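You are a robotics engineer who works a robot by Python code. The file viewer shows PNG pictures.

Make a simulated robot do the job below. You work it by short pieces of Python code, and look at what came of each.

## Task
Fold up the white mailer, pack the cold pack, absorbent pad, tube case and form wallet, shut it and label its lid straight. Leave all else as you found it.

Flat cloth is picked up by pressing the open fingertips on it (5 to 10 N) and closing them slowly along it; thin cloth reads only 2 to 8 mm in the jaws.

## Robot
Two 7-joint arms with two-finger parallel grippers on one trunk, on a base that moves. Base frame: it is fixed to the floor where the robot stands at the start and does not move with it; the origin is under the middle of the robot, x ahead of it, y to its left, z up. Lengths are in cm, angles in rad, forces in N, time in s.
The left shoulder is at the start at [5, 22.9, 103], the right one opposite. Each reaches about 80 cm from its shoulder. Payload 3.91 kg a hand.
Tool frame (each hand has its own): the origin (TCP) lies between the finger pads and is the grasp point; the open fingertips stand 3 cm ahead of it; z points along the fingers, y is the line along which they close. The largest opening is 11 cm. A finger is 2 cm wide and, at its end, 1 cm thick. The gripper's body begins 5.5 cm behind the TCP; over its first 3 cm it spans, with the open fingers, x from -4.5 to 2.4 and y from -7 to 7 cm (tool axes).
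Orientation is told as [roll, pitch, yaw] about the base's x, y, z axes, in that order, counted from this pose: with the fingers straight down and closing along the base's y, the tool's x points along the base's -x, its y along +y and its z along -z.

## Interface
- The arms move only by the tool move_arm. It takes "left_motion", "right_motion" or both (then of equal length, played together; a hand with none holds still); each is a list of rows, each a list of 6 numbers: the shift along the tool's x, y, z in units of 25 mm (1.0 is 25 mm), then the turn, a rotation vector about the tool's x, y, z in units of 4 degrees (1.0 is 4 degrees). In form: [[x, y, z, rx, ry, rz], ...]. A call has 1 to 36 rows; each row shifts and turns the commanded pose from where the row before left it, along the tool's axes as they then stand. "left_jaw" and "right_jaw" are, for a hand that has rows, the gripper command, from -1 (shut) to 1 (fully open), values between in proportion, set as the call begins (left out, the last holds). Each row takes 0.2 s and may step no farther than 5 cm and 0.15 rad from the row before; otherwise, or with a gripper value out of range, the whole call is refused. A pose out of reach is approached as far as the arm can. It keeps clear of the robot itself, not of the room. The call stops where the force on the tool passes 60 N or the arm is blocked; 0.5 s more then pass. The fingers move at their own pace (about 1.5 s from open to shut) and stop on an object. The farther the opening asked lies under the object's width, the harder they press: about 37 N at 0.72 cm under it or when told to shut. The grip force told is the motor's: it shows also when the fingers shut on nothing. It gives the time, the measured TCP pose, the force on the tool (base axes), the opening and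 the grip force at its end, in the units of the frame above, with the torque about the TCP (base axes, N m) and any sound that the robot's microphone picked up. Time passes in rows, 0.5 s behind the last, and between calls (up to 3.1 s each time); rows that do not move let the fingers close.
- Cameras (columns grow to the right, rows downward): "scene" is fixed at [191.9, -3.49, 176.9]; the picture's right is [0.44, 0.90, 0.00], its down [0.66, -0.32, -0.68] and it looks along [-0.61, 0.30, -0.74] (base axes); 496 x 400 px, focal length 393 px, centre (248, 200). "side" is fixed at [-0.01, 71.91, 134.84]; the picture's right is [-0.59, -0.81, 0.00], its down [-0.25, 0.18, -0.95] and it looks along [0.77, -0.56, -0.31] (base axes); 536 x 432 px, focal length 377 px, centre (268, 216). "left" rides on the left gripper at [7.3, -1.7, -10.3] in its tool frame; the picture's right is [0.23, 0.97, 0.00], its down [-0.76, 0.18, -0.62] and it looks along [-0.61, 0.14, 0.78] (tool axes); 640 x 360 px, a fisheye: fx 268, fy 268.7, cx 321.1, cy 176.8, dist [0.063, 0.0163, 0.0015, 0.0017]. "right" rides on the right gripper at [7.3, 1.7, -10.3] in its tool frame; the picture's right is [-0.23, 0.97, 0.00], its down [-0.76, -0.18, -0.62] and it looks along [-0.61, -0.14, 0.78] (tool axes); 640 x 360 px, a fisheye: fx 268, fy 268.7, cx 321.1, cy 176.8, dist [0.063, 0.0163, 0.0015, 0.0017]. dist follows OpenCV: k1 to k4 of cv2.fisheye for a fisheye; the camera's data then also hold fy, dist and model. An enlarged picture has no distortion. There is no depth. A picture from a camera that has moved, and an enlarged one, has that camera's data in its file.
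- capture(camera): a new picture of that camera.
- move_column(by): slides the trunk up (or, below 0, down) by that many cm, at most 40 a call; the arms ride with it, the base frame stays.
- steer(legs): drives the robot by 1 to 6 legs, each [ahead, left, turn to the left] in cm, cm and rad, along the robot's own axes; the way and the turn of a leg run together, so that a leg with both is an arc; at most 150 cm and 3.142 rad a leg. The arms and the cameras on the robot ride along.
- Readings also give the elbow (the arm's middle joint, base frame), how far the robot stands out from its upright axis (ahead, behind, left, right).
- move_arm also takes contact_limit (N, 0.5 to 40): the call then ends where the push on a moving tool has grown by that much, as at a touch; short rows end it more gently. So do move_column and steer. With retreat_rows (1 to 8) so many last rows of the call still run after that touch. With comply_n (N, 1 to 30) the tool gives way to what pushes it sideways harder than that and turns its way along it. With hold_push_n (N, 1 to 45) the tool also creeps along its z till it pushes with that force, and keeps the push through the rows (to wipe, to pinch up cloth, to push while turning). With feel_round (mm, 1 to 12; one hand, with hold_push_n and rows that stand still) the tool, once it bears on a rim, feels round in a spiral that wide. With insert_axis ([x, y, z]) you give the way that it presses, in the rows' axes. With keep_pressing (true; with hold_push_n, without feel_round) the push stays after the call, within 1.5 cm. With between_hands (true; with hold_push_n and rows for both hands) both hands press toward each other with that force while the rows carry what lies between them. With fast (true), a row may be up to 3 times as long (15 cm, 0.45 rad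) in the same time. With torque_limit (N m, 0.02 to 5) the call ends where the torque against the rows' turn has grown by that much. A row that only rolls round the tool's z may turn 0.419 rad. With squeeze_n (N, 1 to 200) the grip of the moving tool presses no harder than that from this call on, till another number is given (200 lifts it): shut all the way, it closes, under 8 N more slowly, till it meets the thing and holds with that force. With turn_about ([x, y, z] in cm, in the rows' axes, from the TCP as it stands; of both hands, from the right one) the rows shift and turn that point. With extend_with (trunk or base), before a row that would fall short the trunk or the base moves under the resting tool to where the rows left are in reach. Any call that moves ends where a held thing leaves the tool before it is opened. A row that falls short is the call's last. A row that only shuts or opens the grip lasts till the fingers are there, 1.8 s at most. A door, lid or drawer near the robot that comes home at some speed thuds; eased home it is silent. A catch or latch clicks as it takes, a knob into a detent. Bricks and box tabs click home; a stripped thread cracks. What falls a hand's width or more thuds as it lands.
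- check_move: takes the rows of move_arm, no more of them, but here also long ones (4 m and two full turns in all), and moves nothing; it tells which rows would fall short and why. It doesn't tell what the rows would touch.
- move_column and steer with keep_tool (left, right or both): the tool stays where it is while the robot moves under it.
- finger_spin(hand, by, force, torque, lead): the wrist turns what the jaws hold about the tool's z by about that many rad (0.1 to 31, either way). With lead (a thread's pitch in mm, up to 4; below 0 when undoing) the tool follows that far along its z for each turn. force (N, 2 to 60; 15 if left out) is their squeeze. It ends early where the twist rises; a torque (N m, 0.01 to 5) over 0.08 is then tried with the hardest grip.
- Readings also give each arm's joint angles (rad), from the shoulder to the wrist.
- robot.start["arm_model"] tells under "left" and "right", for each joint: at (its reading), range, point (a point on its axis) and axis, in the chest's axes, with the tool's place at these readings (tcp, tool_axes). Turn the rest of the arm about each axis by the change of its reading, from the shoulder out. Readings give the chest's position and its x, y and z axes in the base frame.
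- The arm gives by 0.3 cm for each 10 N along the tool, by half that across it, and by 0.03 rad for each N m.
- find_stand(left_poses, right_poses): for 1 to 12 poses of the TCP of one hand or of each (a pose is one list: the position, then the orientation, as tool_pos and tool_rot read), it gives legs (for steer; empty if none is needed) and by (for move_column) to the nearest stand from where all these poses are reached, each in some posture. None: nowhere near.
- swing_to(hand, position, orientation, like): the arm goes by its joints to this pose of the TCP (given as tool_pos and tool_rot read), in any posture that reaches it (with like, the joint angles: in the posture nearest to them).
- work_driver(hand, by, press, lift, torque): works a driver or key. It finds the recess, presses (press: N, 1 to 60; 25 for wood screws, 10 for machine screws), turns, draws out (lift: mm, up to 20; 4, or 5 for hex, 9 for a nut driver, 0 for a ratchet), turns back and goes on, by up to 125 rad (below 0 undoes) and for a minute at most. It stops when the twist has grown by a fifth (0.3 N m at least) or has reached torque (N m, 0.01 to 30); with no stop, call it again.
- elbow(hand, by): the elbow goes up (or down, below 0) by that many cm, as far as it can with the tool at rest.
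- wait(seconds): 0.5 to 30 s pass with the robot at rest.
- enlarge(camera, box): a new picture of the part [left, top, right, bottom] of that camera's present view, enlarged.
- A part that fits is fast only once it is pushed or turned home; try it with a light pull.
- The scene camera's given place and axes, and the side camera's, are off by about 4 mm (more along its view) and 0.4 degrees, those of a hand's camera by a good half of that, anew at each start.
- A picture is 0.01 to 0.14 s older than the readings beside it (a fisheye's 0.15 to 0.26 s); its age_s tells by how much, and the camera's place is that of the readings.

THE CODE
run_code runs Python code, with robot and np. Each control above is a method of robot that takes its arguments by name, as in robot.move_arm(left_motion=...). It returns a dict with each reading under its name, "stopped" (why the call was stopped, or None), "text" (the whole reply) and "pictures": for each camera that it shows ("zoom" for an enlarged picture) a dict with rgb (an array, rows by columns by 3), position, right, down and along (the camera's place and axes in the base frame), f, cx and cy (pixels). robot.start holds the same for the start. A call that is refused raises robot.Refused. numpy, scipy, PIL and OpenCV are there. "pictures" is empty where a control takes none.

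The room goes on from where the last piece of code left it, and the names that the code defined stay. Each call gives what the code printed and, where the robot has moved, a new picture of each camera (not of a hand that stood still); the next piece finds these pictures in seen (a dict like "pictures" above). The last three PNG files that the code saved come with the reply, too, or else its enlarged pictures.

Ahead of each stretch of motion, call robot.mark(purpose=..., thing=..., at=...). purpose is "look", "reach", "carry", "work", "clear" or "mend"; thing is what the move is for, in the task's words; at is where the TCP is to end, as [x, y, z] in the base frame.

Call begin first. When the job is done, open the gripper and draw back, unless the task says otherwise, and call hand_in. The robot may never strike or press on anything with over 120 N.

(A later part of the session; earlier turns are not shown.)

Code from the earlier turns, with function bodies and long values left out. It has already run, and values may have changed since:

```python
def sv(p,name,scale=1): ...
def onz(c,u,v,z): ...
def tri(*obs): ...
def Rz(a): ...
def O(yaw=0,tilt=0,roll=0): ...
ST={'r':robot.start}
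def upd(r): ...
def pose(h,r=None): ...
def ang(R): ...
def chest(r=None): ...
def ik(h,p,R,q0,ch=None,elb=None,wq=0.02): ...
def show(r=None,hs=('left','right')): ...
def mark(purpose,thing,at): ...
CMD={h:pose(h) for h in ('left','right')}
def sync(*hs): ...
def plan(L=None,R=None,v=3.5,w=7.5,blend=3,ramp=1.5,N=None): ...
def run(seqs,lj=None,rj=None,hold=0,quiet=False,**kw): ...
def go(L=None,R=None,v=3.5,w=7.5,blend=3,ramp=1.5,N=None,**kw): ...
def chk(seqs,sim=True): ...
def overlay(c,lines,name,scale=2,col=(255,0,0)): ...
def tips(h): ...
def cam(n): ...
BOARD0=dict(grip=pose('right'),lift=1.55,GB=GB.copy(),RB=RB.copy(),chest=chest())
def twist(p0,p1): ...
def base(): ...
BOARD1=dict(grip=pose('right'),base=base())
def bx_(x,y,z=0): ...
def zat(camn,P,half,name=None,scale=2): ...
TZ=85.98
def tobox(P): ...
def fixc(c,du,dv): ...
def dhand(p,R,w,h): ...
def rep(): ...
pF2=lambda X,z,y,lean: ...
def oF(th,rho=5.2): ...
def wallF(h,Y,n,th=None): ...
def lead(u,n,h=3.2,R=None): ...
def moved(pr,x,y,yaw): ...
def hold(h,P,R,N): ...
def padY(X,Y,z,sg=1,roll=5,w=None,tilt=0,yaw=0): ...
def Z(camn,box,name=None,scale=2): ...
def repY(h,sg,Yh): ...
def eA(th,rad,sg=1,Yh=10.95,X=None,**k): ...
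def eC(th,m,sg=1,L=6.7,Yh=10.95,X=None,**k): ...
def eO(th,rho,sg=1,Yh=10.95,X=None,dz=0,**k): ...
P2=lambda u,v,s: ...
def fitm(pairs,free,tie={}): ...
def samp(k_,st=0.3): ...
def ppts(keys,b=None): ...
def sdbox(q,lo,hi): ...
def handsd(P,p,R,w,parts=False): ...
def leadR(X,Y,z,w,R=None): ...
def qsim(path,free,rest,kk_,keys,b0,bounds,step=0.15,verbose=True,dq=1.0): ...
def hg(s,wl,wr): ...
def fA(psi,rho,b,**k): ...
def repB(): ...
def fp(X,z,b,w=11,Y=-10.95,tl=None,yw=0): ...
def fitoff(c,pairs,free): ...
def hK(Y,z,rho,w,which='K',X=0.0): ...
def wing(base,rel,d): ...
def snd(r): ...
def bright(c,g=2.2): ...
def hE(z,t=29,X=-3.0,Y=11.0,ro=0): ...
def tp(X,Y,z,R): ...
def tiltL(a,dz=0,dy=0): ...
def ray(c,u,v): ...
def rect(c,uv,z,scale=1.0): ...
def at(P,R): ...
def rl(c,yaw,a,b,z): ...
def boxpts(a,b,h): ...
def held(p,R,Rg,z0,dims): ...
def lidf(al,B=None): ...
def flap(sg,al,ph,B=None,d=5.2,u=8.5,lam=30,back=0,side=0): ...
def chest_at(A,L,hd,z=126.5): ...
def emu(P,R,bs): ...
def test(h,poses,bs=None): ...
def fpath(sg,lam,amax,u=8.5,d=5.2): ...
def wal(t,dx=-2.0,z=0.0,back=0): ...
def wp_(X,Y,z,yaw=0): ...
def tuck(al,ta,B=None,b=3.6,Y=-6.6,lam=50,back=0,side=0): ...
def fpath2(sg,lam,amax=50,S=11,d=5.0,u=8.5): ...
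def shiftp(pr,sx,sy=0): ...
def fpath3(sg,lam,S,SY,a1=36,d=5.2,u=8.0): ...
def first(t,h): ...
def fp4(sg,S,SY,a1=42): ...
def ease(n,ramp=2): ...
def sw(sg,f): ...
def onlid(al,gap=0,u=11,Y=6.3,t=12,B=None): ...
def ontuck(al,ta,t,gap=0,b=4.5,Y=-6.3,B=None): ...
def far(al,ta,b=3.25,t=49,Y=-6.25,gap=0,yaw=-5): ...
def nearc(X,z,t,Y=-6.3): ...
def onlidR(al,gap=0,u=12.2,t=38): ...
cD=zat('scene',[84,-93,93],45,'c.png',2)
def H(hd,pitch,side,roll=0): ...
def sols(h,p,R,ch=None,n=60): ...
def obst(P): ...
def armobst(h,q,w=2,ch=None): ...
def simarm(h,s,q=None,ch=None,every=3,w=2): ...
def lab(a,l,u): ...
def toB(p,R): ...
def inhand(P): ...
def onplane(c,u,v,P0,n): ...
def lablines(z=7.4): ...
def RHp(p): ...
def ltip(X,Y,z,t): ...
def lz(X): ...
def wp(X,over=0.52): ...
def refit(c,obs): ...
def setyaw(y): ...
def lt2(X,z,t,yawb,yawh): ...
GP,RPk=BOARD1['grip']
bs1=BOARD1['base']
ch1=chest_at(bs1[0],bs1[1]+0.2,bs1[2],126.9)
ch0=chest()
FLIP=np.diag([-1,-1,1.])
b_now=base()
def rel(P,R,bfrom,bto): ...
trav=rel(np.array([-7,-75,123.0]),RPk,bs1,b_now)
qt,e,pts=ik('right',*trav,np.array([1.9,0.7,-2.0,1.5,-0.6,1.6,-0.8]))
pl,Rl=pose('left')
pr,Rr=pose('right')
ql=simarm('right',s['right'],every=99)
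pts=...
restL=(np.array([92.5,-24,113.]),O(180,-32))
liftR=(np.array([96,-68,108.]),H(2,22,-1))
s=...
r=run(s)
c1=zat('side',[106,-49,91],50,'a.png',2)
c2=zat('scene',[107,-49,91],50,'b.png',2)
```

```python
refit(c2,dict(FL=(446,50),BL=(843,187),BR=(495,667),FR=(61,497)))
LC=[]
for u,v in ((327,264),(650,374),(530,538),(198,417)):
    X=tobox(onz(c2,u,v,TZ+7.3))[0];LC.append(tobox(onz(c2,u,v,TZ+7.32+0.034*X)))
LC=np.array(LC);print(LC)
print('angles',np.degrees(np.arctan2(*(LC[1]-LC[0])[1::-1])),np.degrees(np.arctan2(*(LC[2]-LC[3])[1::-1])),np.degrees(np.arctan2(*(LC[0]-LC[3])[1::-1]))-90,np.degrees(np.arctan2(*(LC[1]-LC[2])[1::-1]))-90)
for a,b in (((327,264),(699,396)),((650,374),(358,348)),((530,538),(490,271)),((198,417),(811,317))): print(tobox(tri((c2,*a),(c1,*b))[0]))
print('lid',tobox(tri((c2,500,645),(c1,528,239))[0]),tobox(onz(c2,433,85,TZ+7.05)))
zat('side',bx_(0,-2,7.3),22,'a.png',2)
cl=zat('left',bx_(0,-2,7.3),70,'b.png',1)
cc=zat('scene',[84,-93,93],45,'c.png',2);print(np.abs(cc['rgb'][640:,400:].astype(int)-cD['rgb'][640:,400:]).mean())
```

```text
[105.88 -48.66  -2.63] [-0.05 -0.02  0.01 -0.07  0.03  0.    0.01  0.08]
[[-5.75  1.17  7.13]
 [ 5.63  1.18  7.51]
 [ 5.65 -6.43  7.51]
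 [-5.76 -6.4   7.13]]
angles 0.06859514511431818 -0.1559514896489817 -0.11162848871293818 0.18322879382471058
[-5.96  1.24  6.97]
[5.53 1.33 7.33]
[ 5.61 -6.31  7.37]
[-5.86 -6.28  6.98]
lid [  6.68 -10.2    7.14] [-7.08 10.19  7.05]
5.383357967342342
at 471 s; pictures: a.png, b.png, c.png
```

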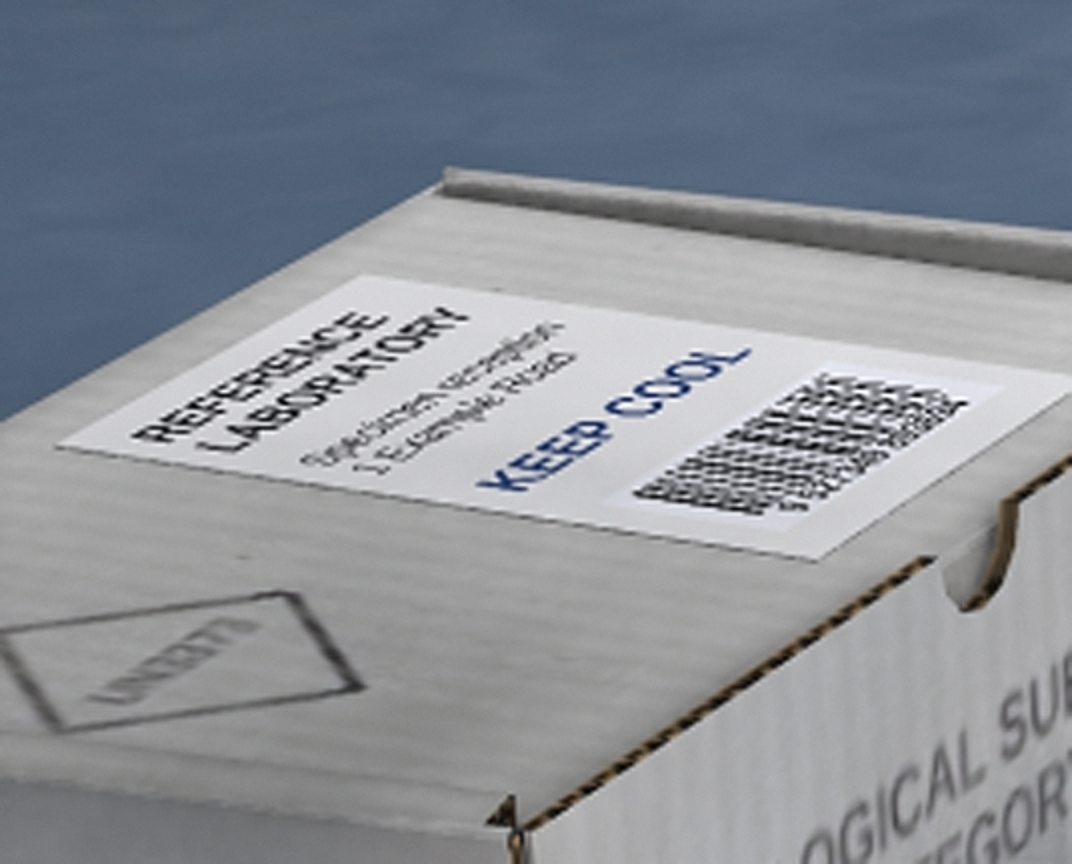

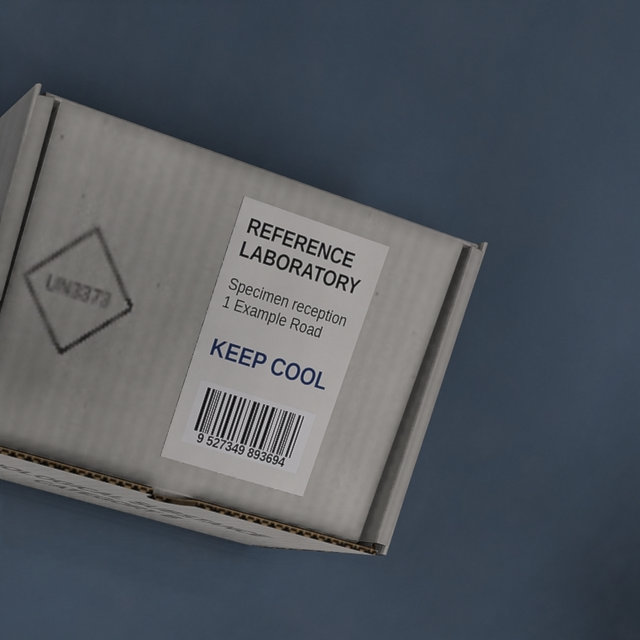

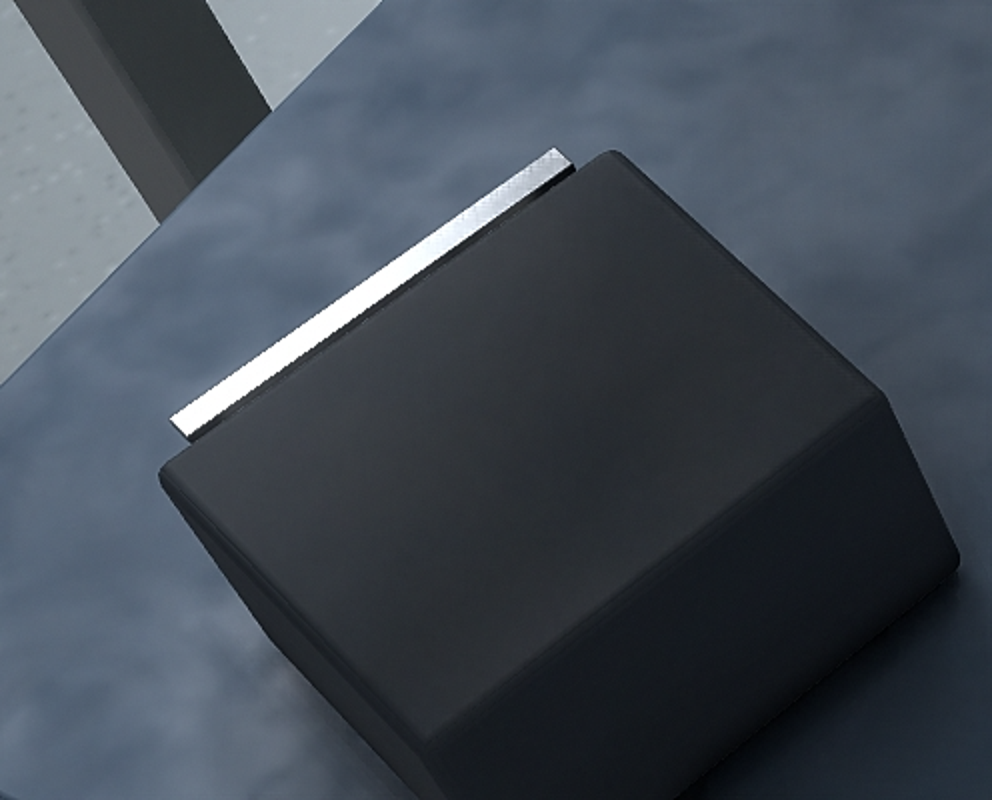

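```python
b_now=base();trav=rel(np.array([-7,-75,123.0]),RPk,bs1,b_now)
qt,e,pts=ik('right',*trav,np.array([2.06,0.8,-2.0,1.45,-0.57,1.64,-0.68]))
ql=np.array(ST['r']['right_joint angles'])
print(min(handsd(dhand(*armobst('right',ql+u*(qt-ql))[:2],4,'right'),*pose('left'),8).min() for u in np.linspace(0,1,9)))
mark('reach','instruction board',[-7,-75,123])
pp,rr=toB(*trav)
r=upd(robot.swing_to(hand='right',position=pp,orientation=rr,like=[float(x) for x in qt]));sync();show(r)
if not r['stopped'] and np.linalg.norm(pose('right')[0]-trav[0])<1.5:
    w1=[31,-30,-20];w2=[14,-30.8,-89.5]
    legs=[twist(base(),w1),twist(w1,w2)]
    r=upd(robot.steer(legs=legs));sync();show();print(base())
```

```text
21.582931365847728
t 474.9 stopped: None chest [ 47.75 -45.92 126.85] hd 0.2
  left tcp [ 92.33 -24.18 112.54] tip [ 93.93 -24.17 110.  ] ytr [-179.7   -32.14    0.06] F [-0.39 -0.32 -0.8 ] M [ 0.05 -0.    0.  ] w 0.96 0.0
     q [ 2.16  0.98 -2.17  2.27 -1.95  1.13  1.37] elb [ 68.79   1.79 136.34] clr [93.5 94.2 94.5 95.5]
  right tcp [ 92.07 -66.88 123.06] tip [ 90.94 -65.37 120.73] ytr [-114.67  -21.14  -33.52] F [-0.26 -0.95  0.4 ] M [ 0.    0.04 -0.02] w 1.0 0.1
     q [ 2.02  0.85 -1.91  1.46 -0.6   1.65 -0.64] elb [ 72.75 -90.89 135.81] clr [93.5 94.2 94.5 95.5]
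t 479.9 stopped: None chest [ 13.67 -30.38 126.97] hd -91.0
  left tcp [ 34.53 -75.24 112.65] tip [ 34.49 -76.83 110.11] ytr [ 89.07 -32.14   0.23] F [ 0.61 -0.36 -0.8 ] M [-0.02  0.03  0.  ] w 0.96 0.0
     q [ 2.16  0.98 -2.17  2.27 -1.95  1.13  1.37] elb [ 60.93 -52.43 136.44] clr [93.5 94.2 94.5 95.5]
  right tcp [ -8.27 -74.1  123.09] tip [ -6.73 -73.   120.76] ytr [154.17 -21.37 -33.58] F [ 0.79 -0.77  0.3 ] M [0.04 0.02 0.  ] w 1.0 0.1
     q [ 2.02  0.85 -1.91  1.46 -0.6   1.65 -0.64] elb [-31.77 -54.47 135.96] clr [93.5 94.2 94.5 95.5]
[ 13.37 -30.37 -90.95]
at 480 s; pictures: scene, right, left, side
```

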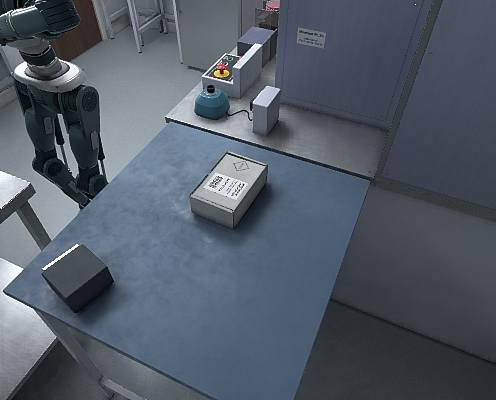

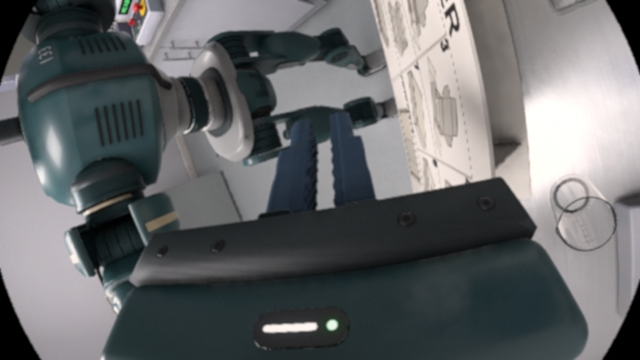

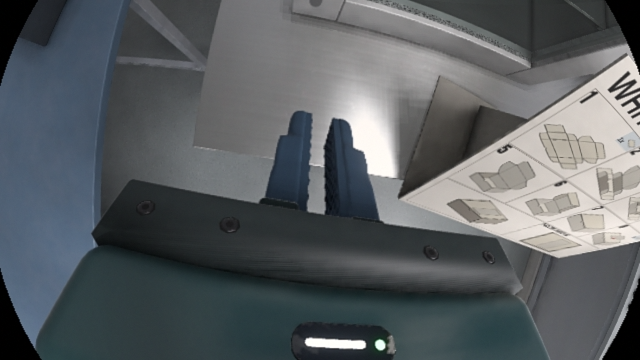

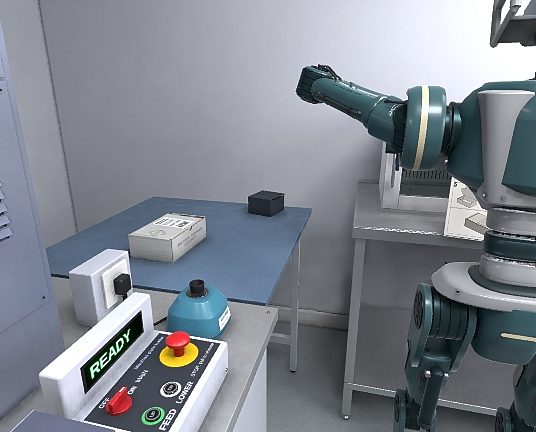

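```python
def xf(P,a,b): return b[0]+b[1]@a[1].T@(np.array(P,float)-a[0])
G0=(BOARD0['grip'][0]-[0,0,BOARD0['lift']],BOARD0['grip'][1]);G1=BOARD1['grip']
BL0=[[[89.6,-39,112.9],[89.6,-81,112.9],[73.8,-81,86.5],[73.8,-39,86.5],[89.6,-39,112.9]]]
BL1=[[xf(p,G0,G1) for p in BL0[0]]];print(np.round(BL1[0],1),G0[0])
cr=cam('right');cl=cam('left');overlay(cr,BL1+tips('right'),'a.png',2);overlay(cl,BL1,'b.png',2)
```

```text
[[ 16.5 -85.9 116.7]
 [-24.8 -78.1 116.6]
 [-21.8 -62.4  90.3]
 [ 19.4 -70.3  90.3]
 [ 16.5 -85.9 116.7]] [ 88.79 -60.79 111.19]
at 480 s; pictures: a.png, b.png
```

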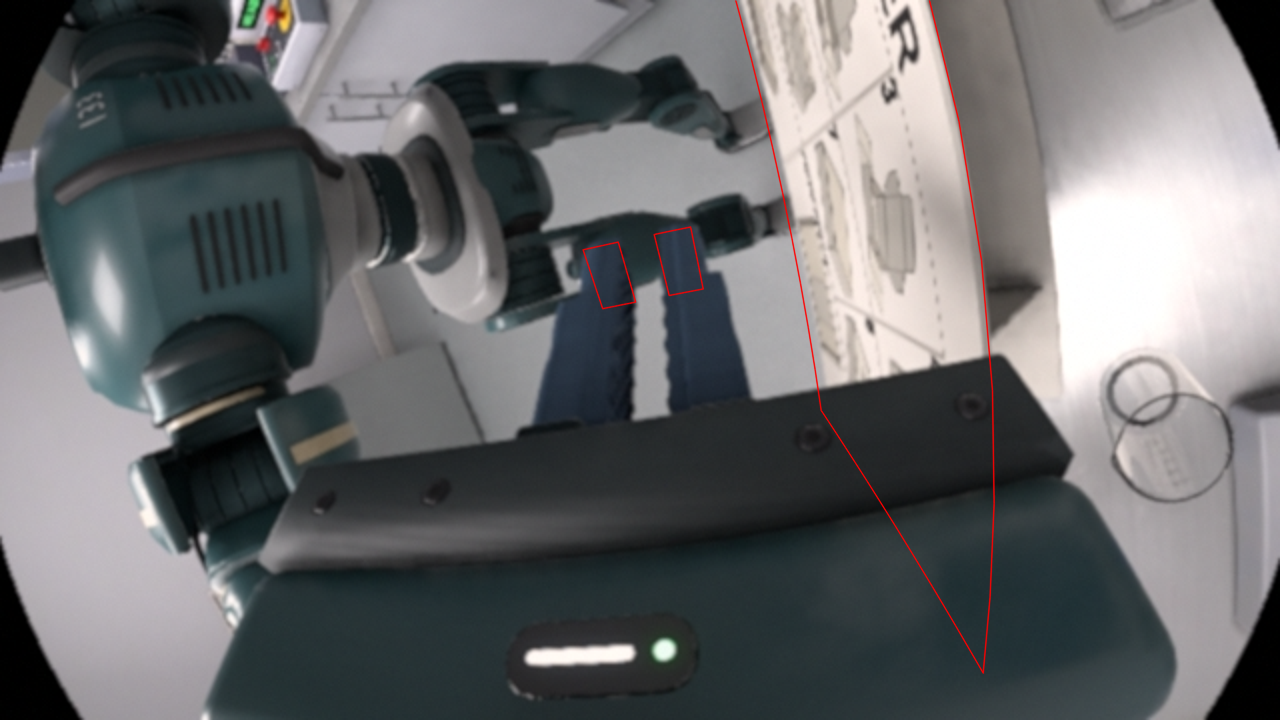

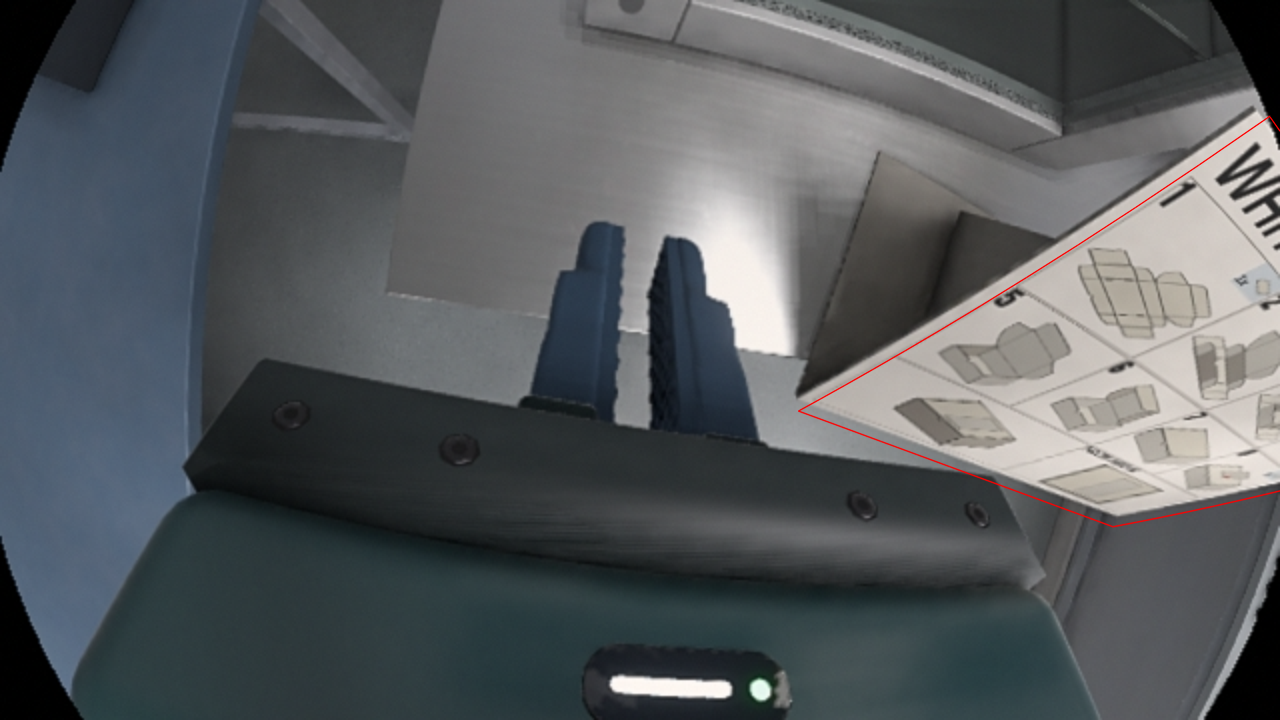

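```python
GP,RPk=G1
s=plan(R=[(GP-8.3*RPk[:,2]-0.7*RPk[:,1],RPk,2.6),(GP-4.5*RPk[:,2],RPk,1.8),(GP,RPk,1.2)],blend=1.5)
c=np.array(BL1[0]);g=np.stack(np.meshgrid(np.linspace(0,1,85),np.linspace(0,0.3,12)),-1).reshape(-1,2);BP=c[0]+g[:,:1]*(c[1]-c[0])+g[:,1:]*(c[3]-c[0])
print([round(float(handsd(BP,p,R,4).min()),1) for p,R in s['right']]);chk(s,False);simarm('right',s['right'],every=4,w=4)
s['left']=[CMD['left']]*len(s['right'])
mark('reach','instruction board',GP)
r=run(s,rj=4.0,lj=8.0)
cr=cam('right');overlay(cr,BL1+tips('right'),'a.png',2)
```

```text
[5.4, 3.3, 1.4, 2.0, 2.1, 2.0, 1.8, 1.8, 1.8, 1.8, 1.5]
11 rows: every row is in reach
   3 tcp [ -9. -82. 122.] q [ 1.9  0.6 -1.9  0.9 -0.6  1.8 -0.9] e 0.0 elb [-25. -60. 135.] [ 81.  35.   8.  17.  92. 106.] [ 81.  27.   5.  18.  87. 109.]
   7 tcp [ -6. -82. 117.] q [ 1.8  0.6 -1.9  1.  -0.6  1.7 -0.9] e 0.0 elb [-25. -61. 133.] [ 81.  30.   6.  18.  88. 106.] [ 76.  22.   2.  18.  83. 105.]
   10 tcp [ -5. -81. 115.] q [ 1.8  0.6 -1.9  1.1 -0.6  1.6 -0.8] e 0.0 elb [-26. -61. 132.] [ 81.  28.   5.  19.  86. 106.] [ 74.  20.   1.  19.  81. 104.]
t 482.5 stopped: None chest [ 13.45 -30.24 126.98] hd -91.0
  right tcp [ -4.94 -81.25 115.01] tip [ -3.44 -80.1  112.68] ytr [155.95 -21.08 -33.58] F [-0.36  0.03 -0.5 ] M [-0.02  0.03 -0.03] w 3.98 0.1
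     q [ 1.79  0.6  -1.91  1.12 -0.65  1.61 -0.83] elb [-26.   -60.63 132.24] clr [93.5 94.2 94.5 95.5]
  left tcp [ 34.32 -75.28 112.7 ] tip [ 34.28 -76.88 110.16] ytr [ 89.07 -32.14   0.17] F [-0.43  0.74 -0.1 ] M [-0.   -0.02  0.  ] w 8.0 0.0
     q [ 2.16  0.97 -2.17  2.27 -1.96  1.13  1.38] elb [ 60.67 -52.37 136.44] clr [93.5 94.2 94.5 95.5]
at 482 s; pictures: scene, right, left, side, a.png
```

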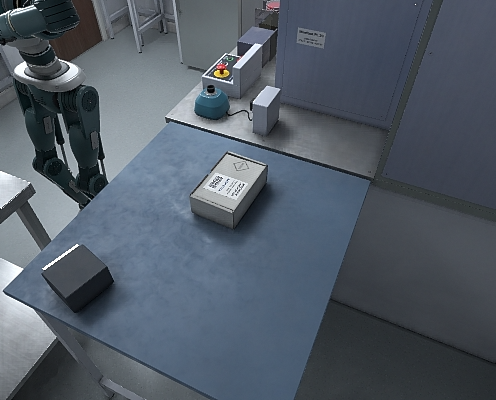

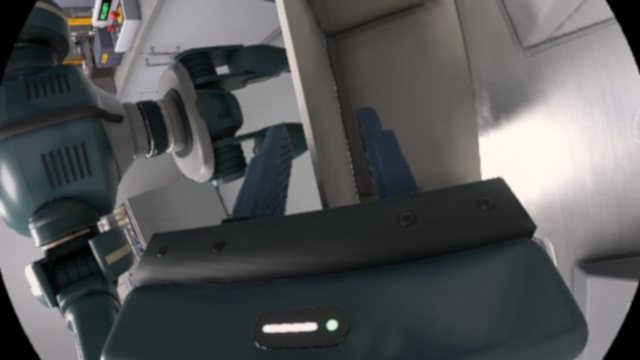

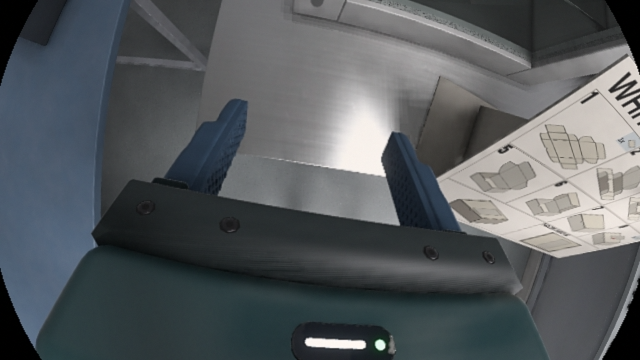

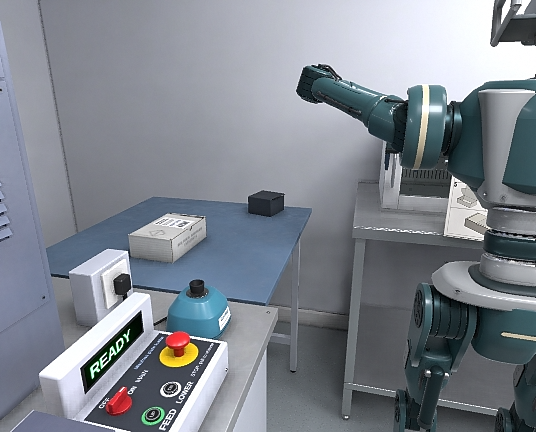

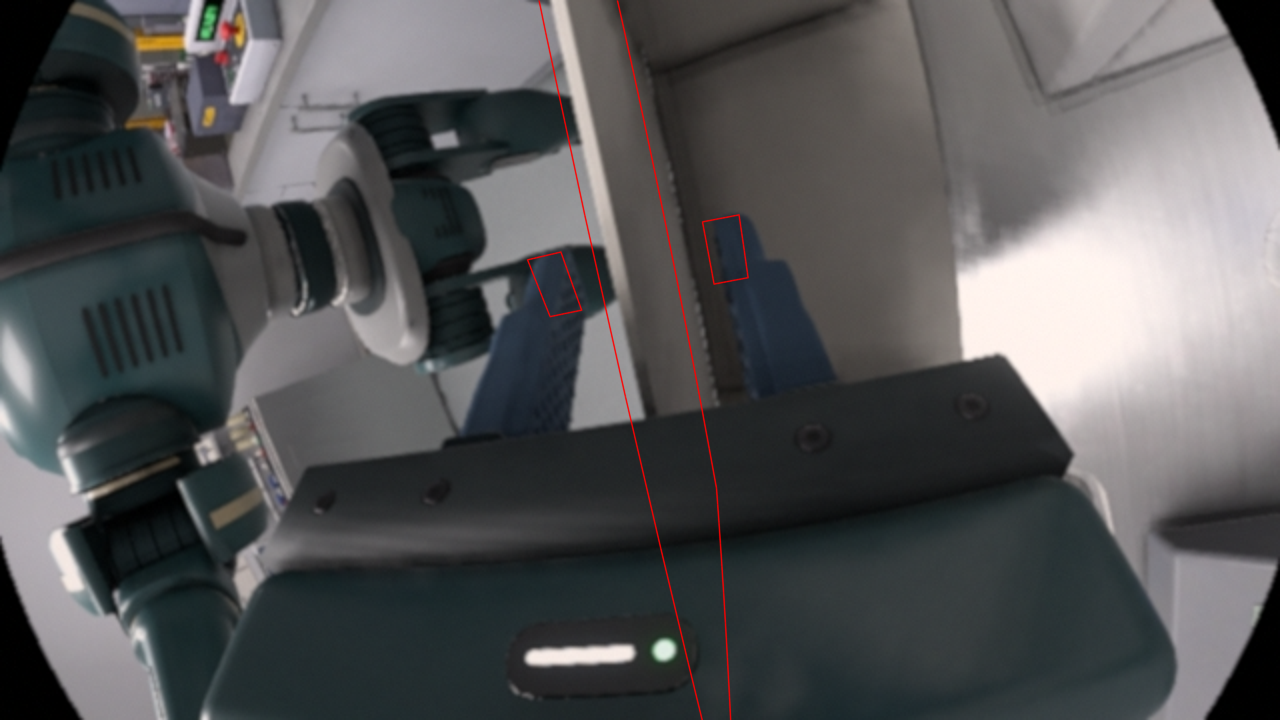

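```python
mark('carry','instruction board',BOARD0['GB'])
r=run({'right':[CMD['right']]},rj=0,hold=2)
G1b=pose('right')
if 0.15<r['right_grip_width']<1.5:
    b1=base();bh=np.array([47.3,-46.1,0.0])
    car=rel(BOARD0['GB']+[-0.4,0,8.5],BOARD0['RB'],bh,b1);print(car[0])
    s=plan(R=[(GP+[0,0,1.0],RPk,0.5),(GP+[0,0.3,2.8],RPk,1.0),(np.array([-4.5,-77,119.1]),RPk,1.5),car+(1.6,)],w=3,blend=1.5);chk(s,False)
    r=run(s,hold=2)
    cr=cam('right');BLn=[[xf(p,G1b,pose('right')) for p in BL1[0]]];overlay(cam('left'),BLn,'a.png',2)
```

```text
t 483.8 stopped: None chest [ 13.47 -30.21 126.98] hd -91.0
  right tcp [ -5.   -81.11 115.04] tip [ -3.51 -79.98 112.69] ytr [156.23 -21.31 -32.95] F [1.04 0.96 1.8 ] M [-0.28 -0.03  0.02] w 0.28 36.7
     q [ 1.8   0.61 -1.9   1.13 -0.65  1.61 -0.83] elb [-26.08 -60.52 132.34] clr [93.5 94.2 94.5 95.5]
[ -1.72 -71.13 119.48]
13 rows: every row is in reach
t 487.0 stopped: None chest [ 13.46 -30.45 126.92] hd -91.0
  right tcp [ -1.87 -71.16 119.39] tip [ -0.58 -69.78 117.06] ytr [165.46 -21.14 -33.58] F [-0.17 -0.37 -2.3 ] M [-0.14  0.05  0.03] w 0.28 36.8
     q [ 1.96  0.75 -1.9   1.59 -0.61  1.55 -0.68] elb [-29.65 -57.1  135.47] clr [93.5 94.2 94.5 95.5]
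at 487 s; pictures: scene, right, side, a.png
```

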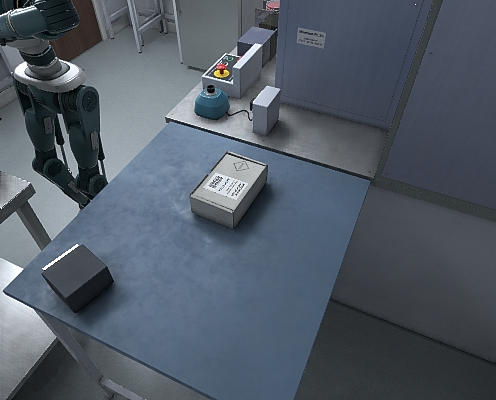

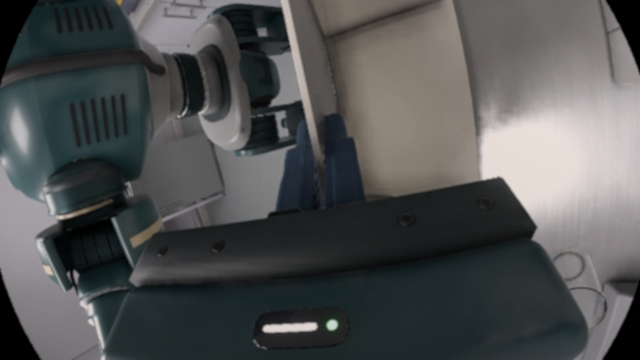

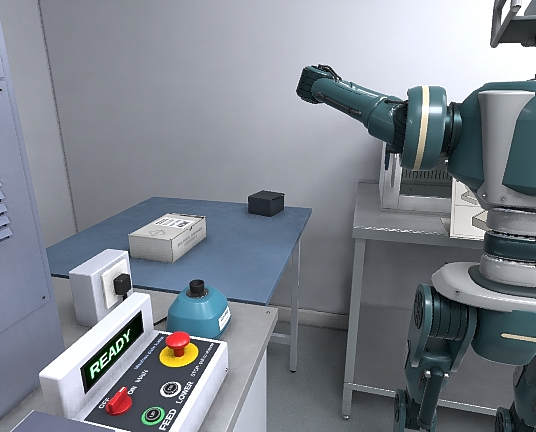

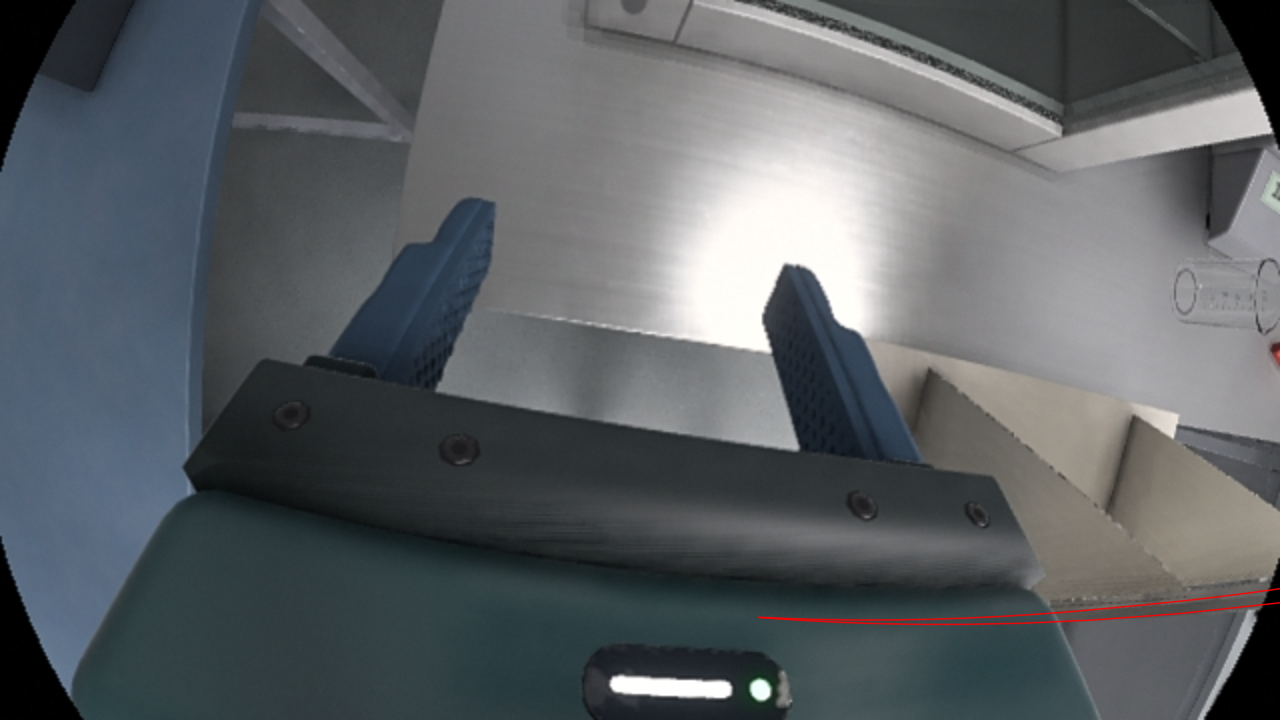

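```python
w1=[31,-30,-20];w2=[46.6,-46.2,0]
legs=[twist(base(),w1),twist(w1,w2)]
mark('carry','instruction board',BOARD0['GB']+[0,0,8.5])
r=upd(robot.steer(legs=legs));sync();show();print(base(),snd(r))
BLn=[[xf(p,G1b,pose('right')) for p in BL1[0]]];print(np.round(BLn[0],1))
overlay(cam('scene'),BLn+BL0,'a.png',2)
```

```text
t 492.3 stopped: None chest [ 46.38 -45.66 126.74] hd 1.1
  left tcp [ 90.46 -23.22 112.73] tip [ 92.05 -23.19 110.19] ytr [-178.84  -32.2     0.11] F [-0.07  0.7  -0.2 ] M [-0.    0.01  0.02] w 8.0 0.0
     q [ 2.16  0.98 -2.17  2.27 -1.95  1.13  1.37] elb [ 66.67   2.38 136.26] clr [93.5 94.2 94.5 95.5]
  right tcp [ 87.77 -59.6  119.31] tip [ 86.34 -58.36 116.98] ytr [-102.41  -21.14  -33.58] F [-0.55 -0.84 -2.6 ] M [-0.02 -0.14  0.03] w 0.28 37.1
     q [ 1.96  0.75 -1.9   1.59 -0.61  1.56 -0.68] elb [ 74.65 -87.71 135.29] clr [93.5 94.2 94.5 95.5]
[ 46.38 -45.77   0.95] []
[[ 88.2 -37.6 120.9]
 [ 88.8 -79.6 120.9]
 [ 72.6 -79.9  94.8]
 [ 72.  -37.9  94.8]
 [ 88.2 -37.6 120.9]]
at 492 s; pictures: scene, right, left, side, a.png
```

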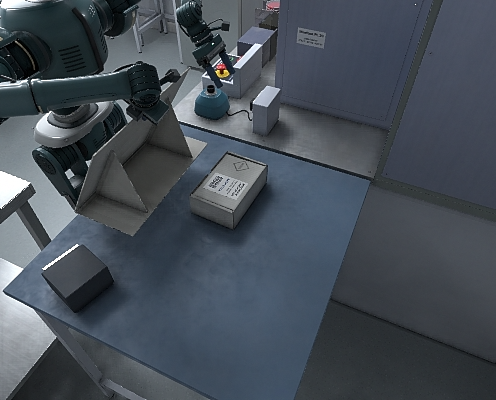

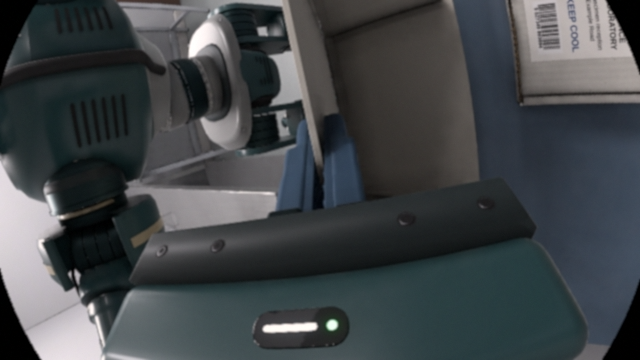

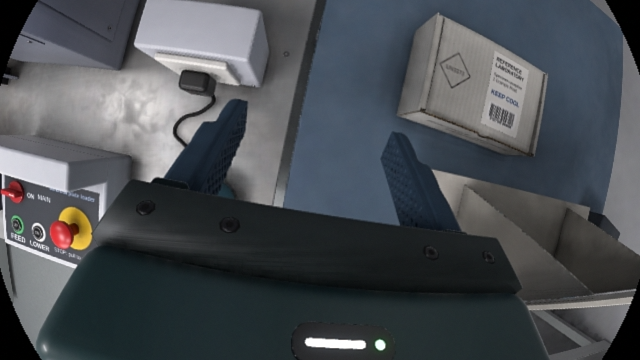

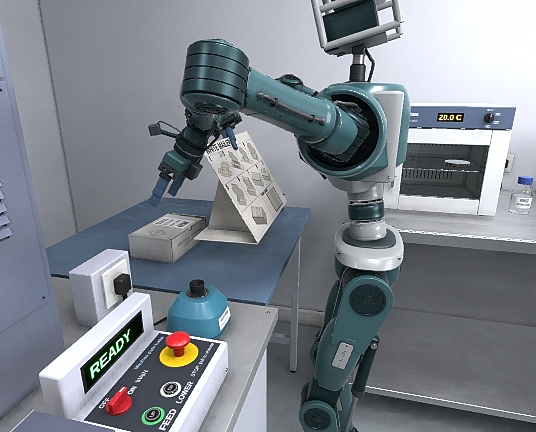

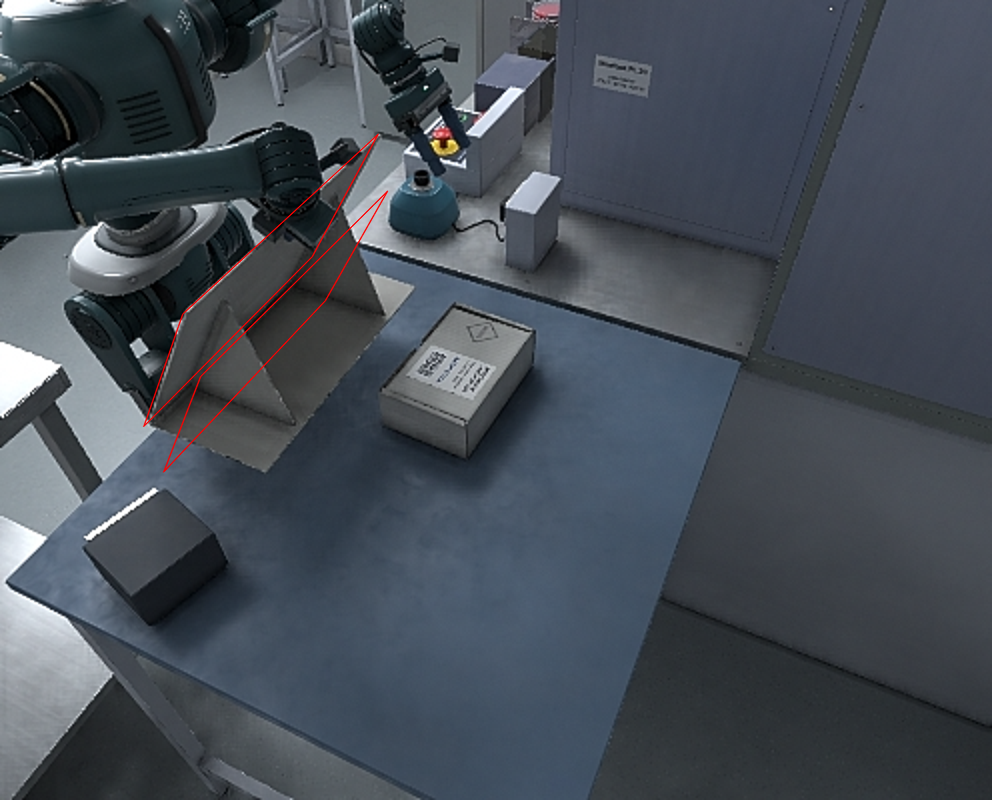

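```python
pt=xf(G1b[0],G1,G0);Rt=G0[1]@G1[1].T@G1b[1];print(pt,ang(Rt),ang(BOARD0['RB']))
mark('carry','instruction board',pt)
s=plan(R=[(pt+[0,0,4.0],Rt,1.4),(pt+[0,0,0.9],Rt,1.0)],w=3,blend=2);chk(s,False)
r=run(s,quiet=True);print(r['stopped'],r['right_ft_force'],pose('right')[0])
if not r['stopped']:
    r=go(R=[(pt+[0,0,-0.7],Rt)],v=0.2,ramp=0,contact_limit=3.5,hold=2)
overlay(cam('scene'),BL0,'a.png',2)
```

```text
[ 88.86 -60.98 111.29] [-102.93  -21.37  -32.6 ] [-103.5   -21.24  -33.54]
8 rows: every row is in reach
None [0.6, -0.7, -2.4] [ 88.76 -60.86 112.39]
t 497.3 stopped: stopped in row 10 (right hand): the force on the tool changed by as much as was asked; the commanded pose now lies on the row's line, as far along as the tool got chest [ 46.33 -45.6  126.65] hd 1.1
  right tcp [ 88.75 -60.96 111.06] tip [ 87.38 -59.7  108.71] ytr [-103.16  -21.37  -32.72] F [-0.34 -0.11 -2.4 ] M [ 0.05 -0.24 -0.04] w 0.28 36.9
     q [ 1.83  0.77 -1.96  1.59 -0.71  1.43 -0.79] elb [ 75.15 -88.16 131.88] clr [93.5 94.2 94.5 95.5]
at 497 s; pictures: scene, right, side, a.png
```

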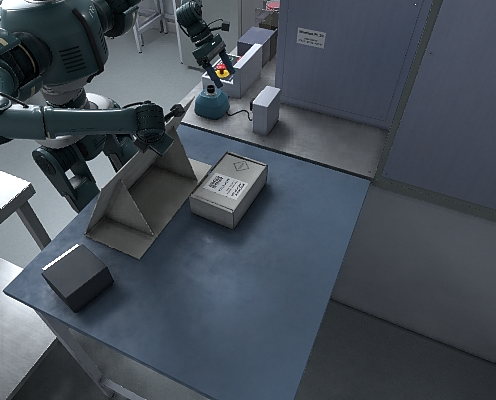

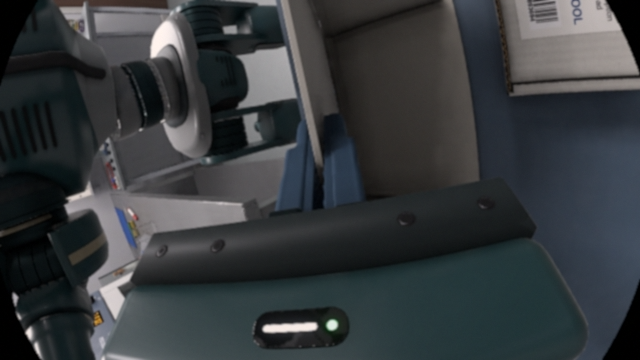

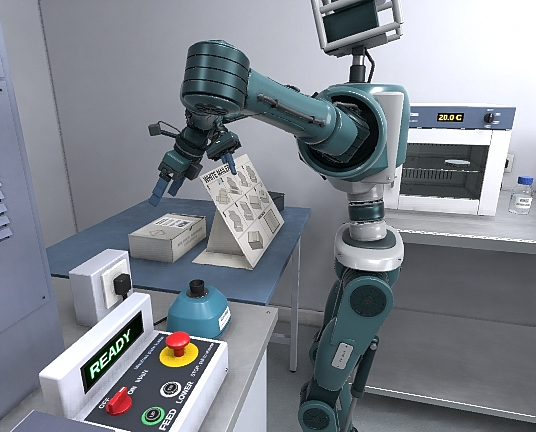

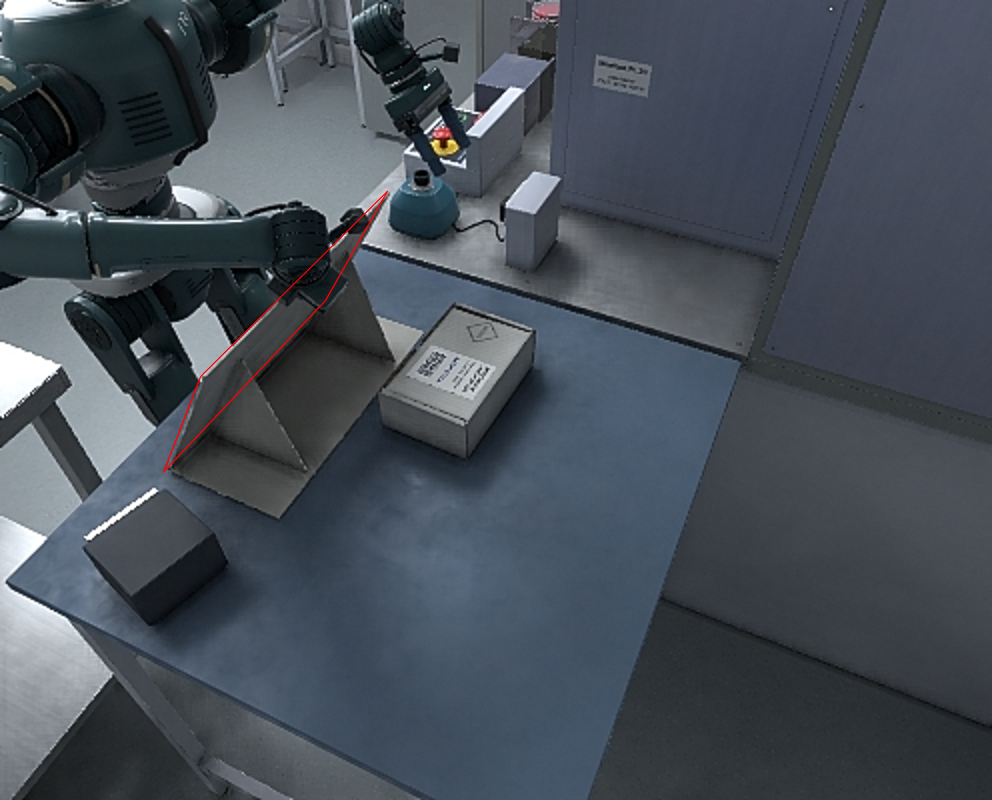

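```python
p,R=CMD['right'];p1=p+[0,0,-0.15]
mark('clear','instruction board',[87,-68,124])
s0=[(p1,R)]*3
sv_=dict(CMD);CMD['right']=(p1,R)
s1=plan(R=[(p1-7.5*R[:,2],R,2.0),(np.array([87,-68,124.]),R,2.6)],blend=2.5)['right'];CMD.update(sv_)
s={'right':s0+s1};chk(s,False)
BPn=np.array([xf(x,G1b,pose('right')) for x in BP]);print([round(float(handsd(BPn,p_,R_,8).min()),1) for p_,R_ in s1])
r=run(s,rj=8.0,hold=1);print(snd(r))
a=cam('scene')['rgb'];b=robot.start['pictures']['scene']['rgb'];sv(np.hstack([b,a]),'a.png',2)
a=cam('side')['rgb'];b=robot.start['pictures']['side']['rgb'];sv(np.hstack([b,a]),'b.png',2)
c2=zat('scene',[107,-49,91],50,'c.png',2)
```

```text
12 rows: every row is in reach
[2.1, 3.7, 3.7, 4.0, 3.7, 3.4, 4.2, 5.5, 6.1]
t 500.7 stopped: None chest [ 46.49 -45.69 126.68] hd 1.1
  right tcp [ 87.28 -67.93 124.04] tip [ 85.92 -66.66 121.68] ytr [-102.93  -21.43  -32.43] F [ 0.23 -0.19  0.3 ] M [0.   0.   0.01] w 8.03 0.1
     q [ 2.06  0.92 -1.88  1.55 -0.62  1.77 -0.73] elb [ 70.54 -91.71 135.58] clr [93.5 94.2 94.5 95.5]
[]
at 501 s; pictures: scene, right, side, a.png, c.png
```

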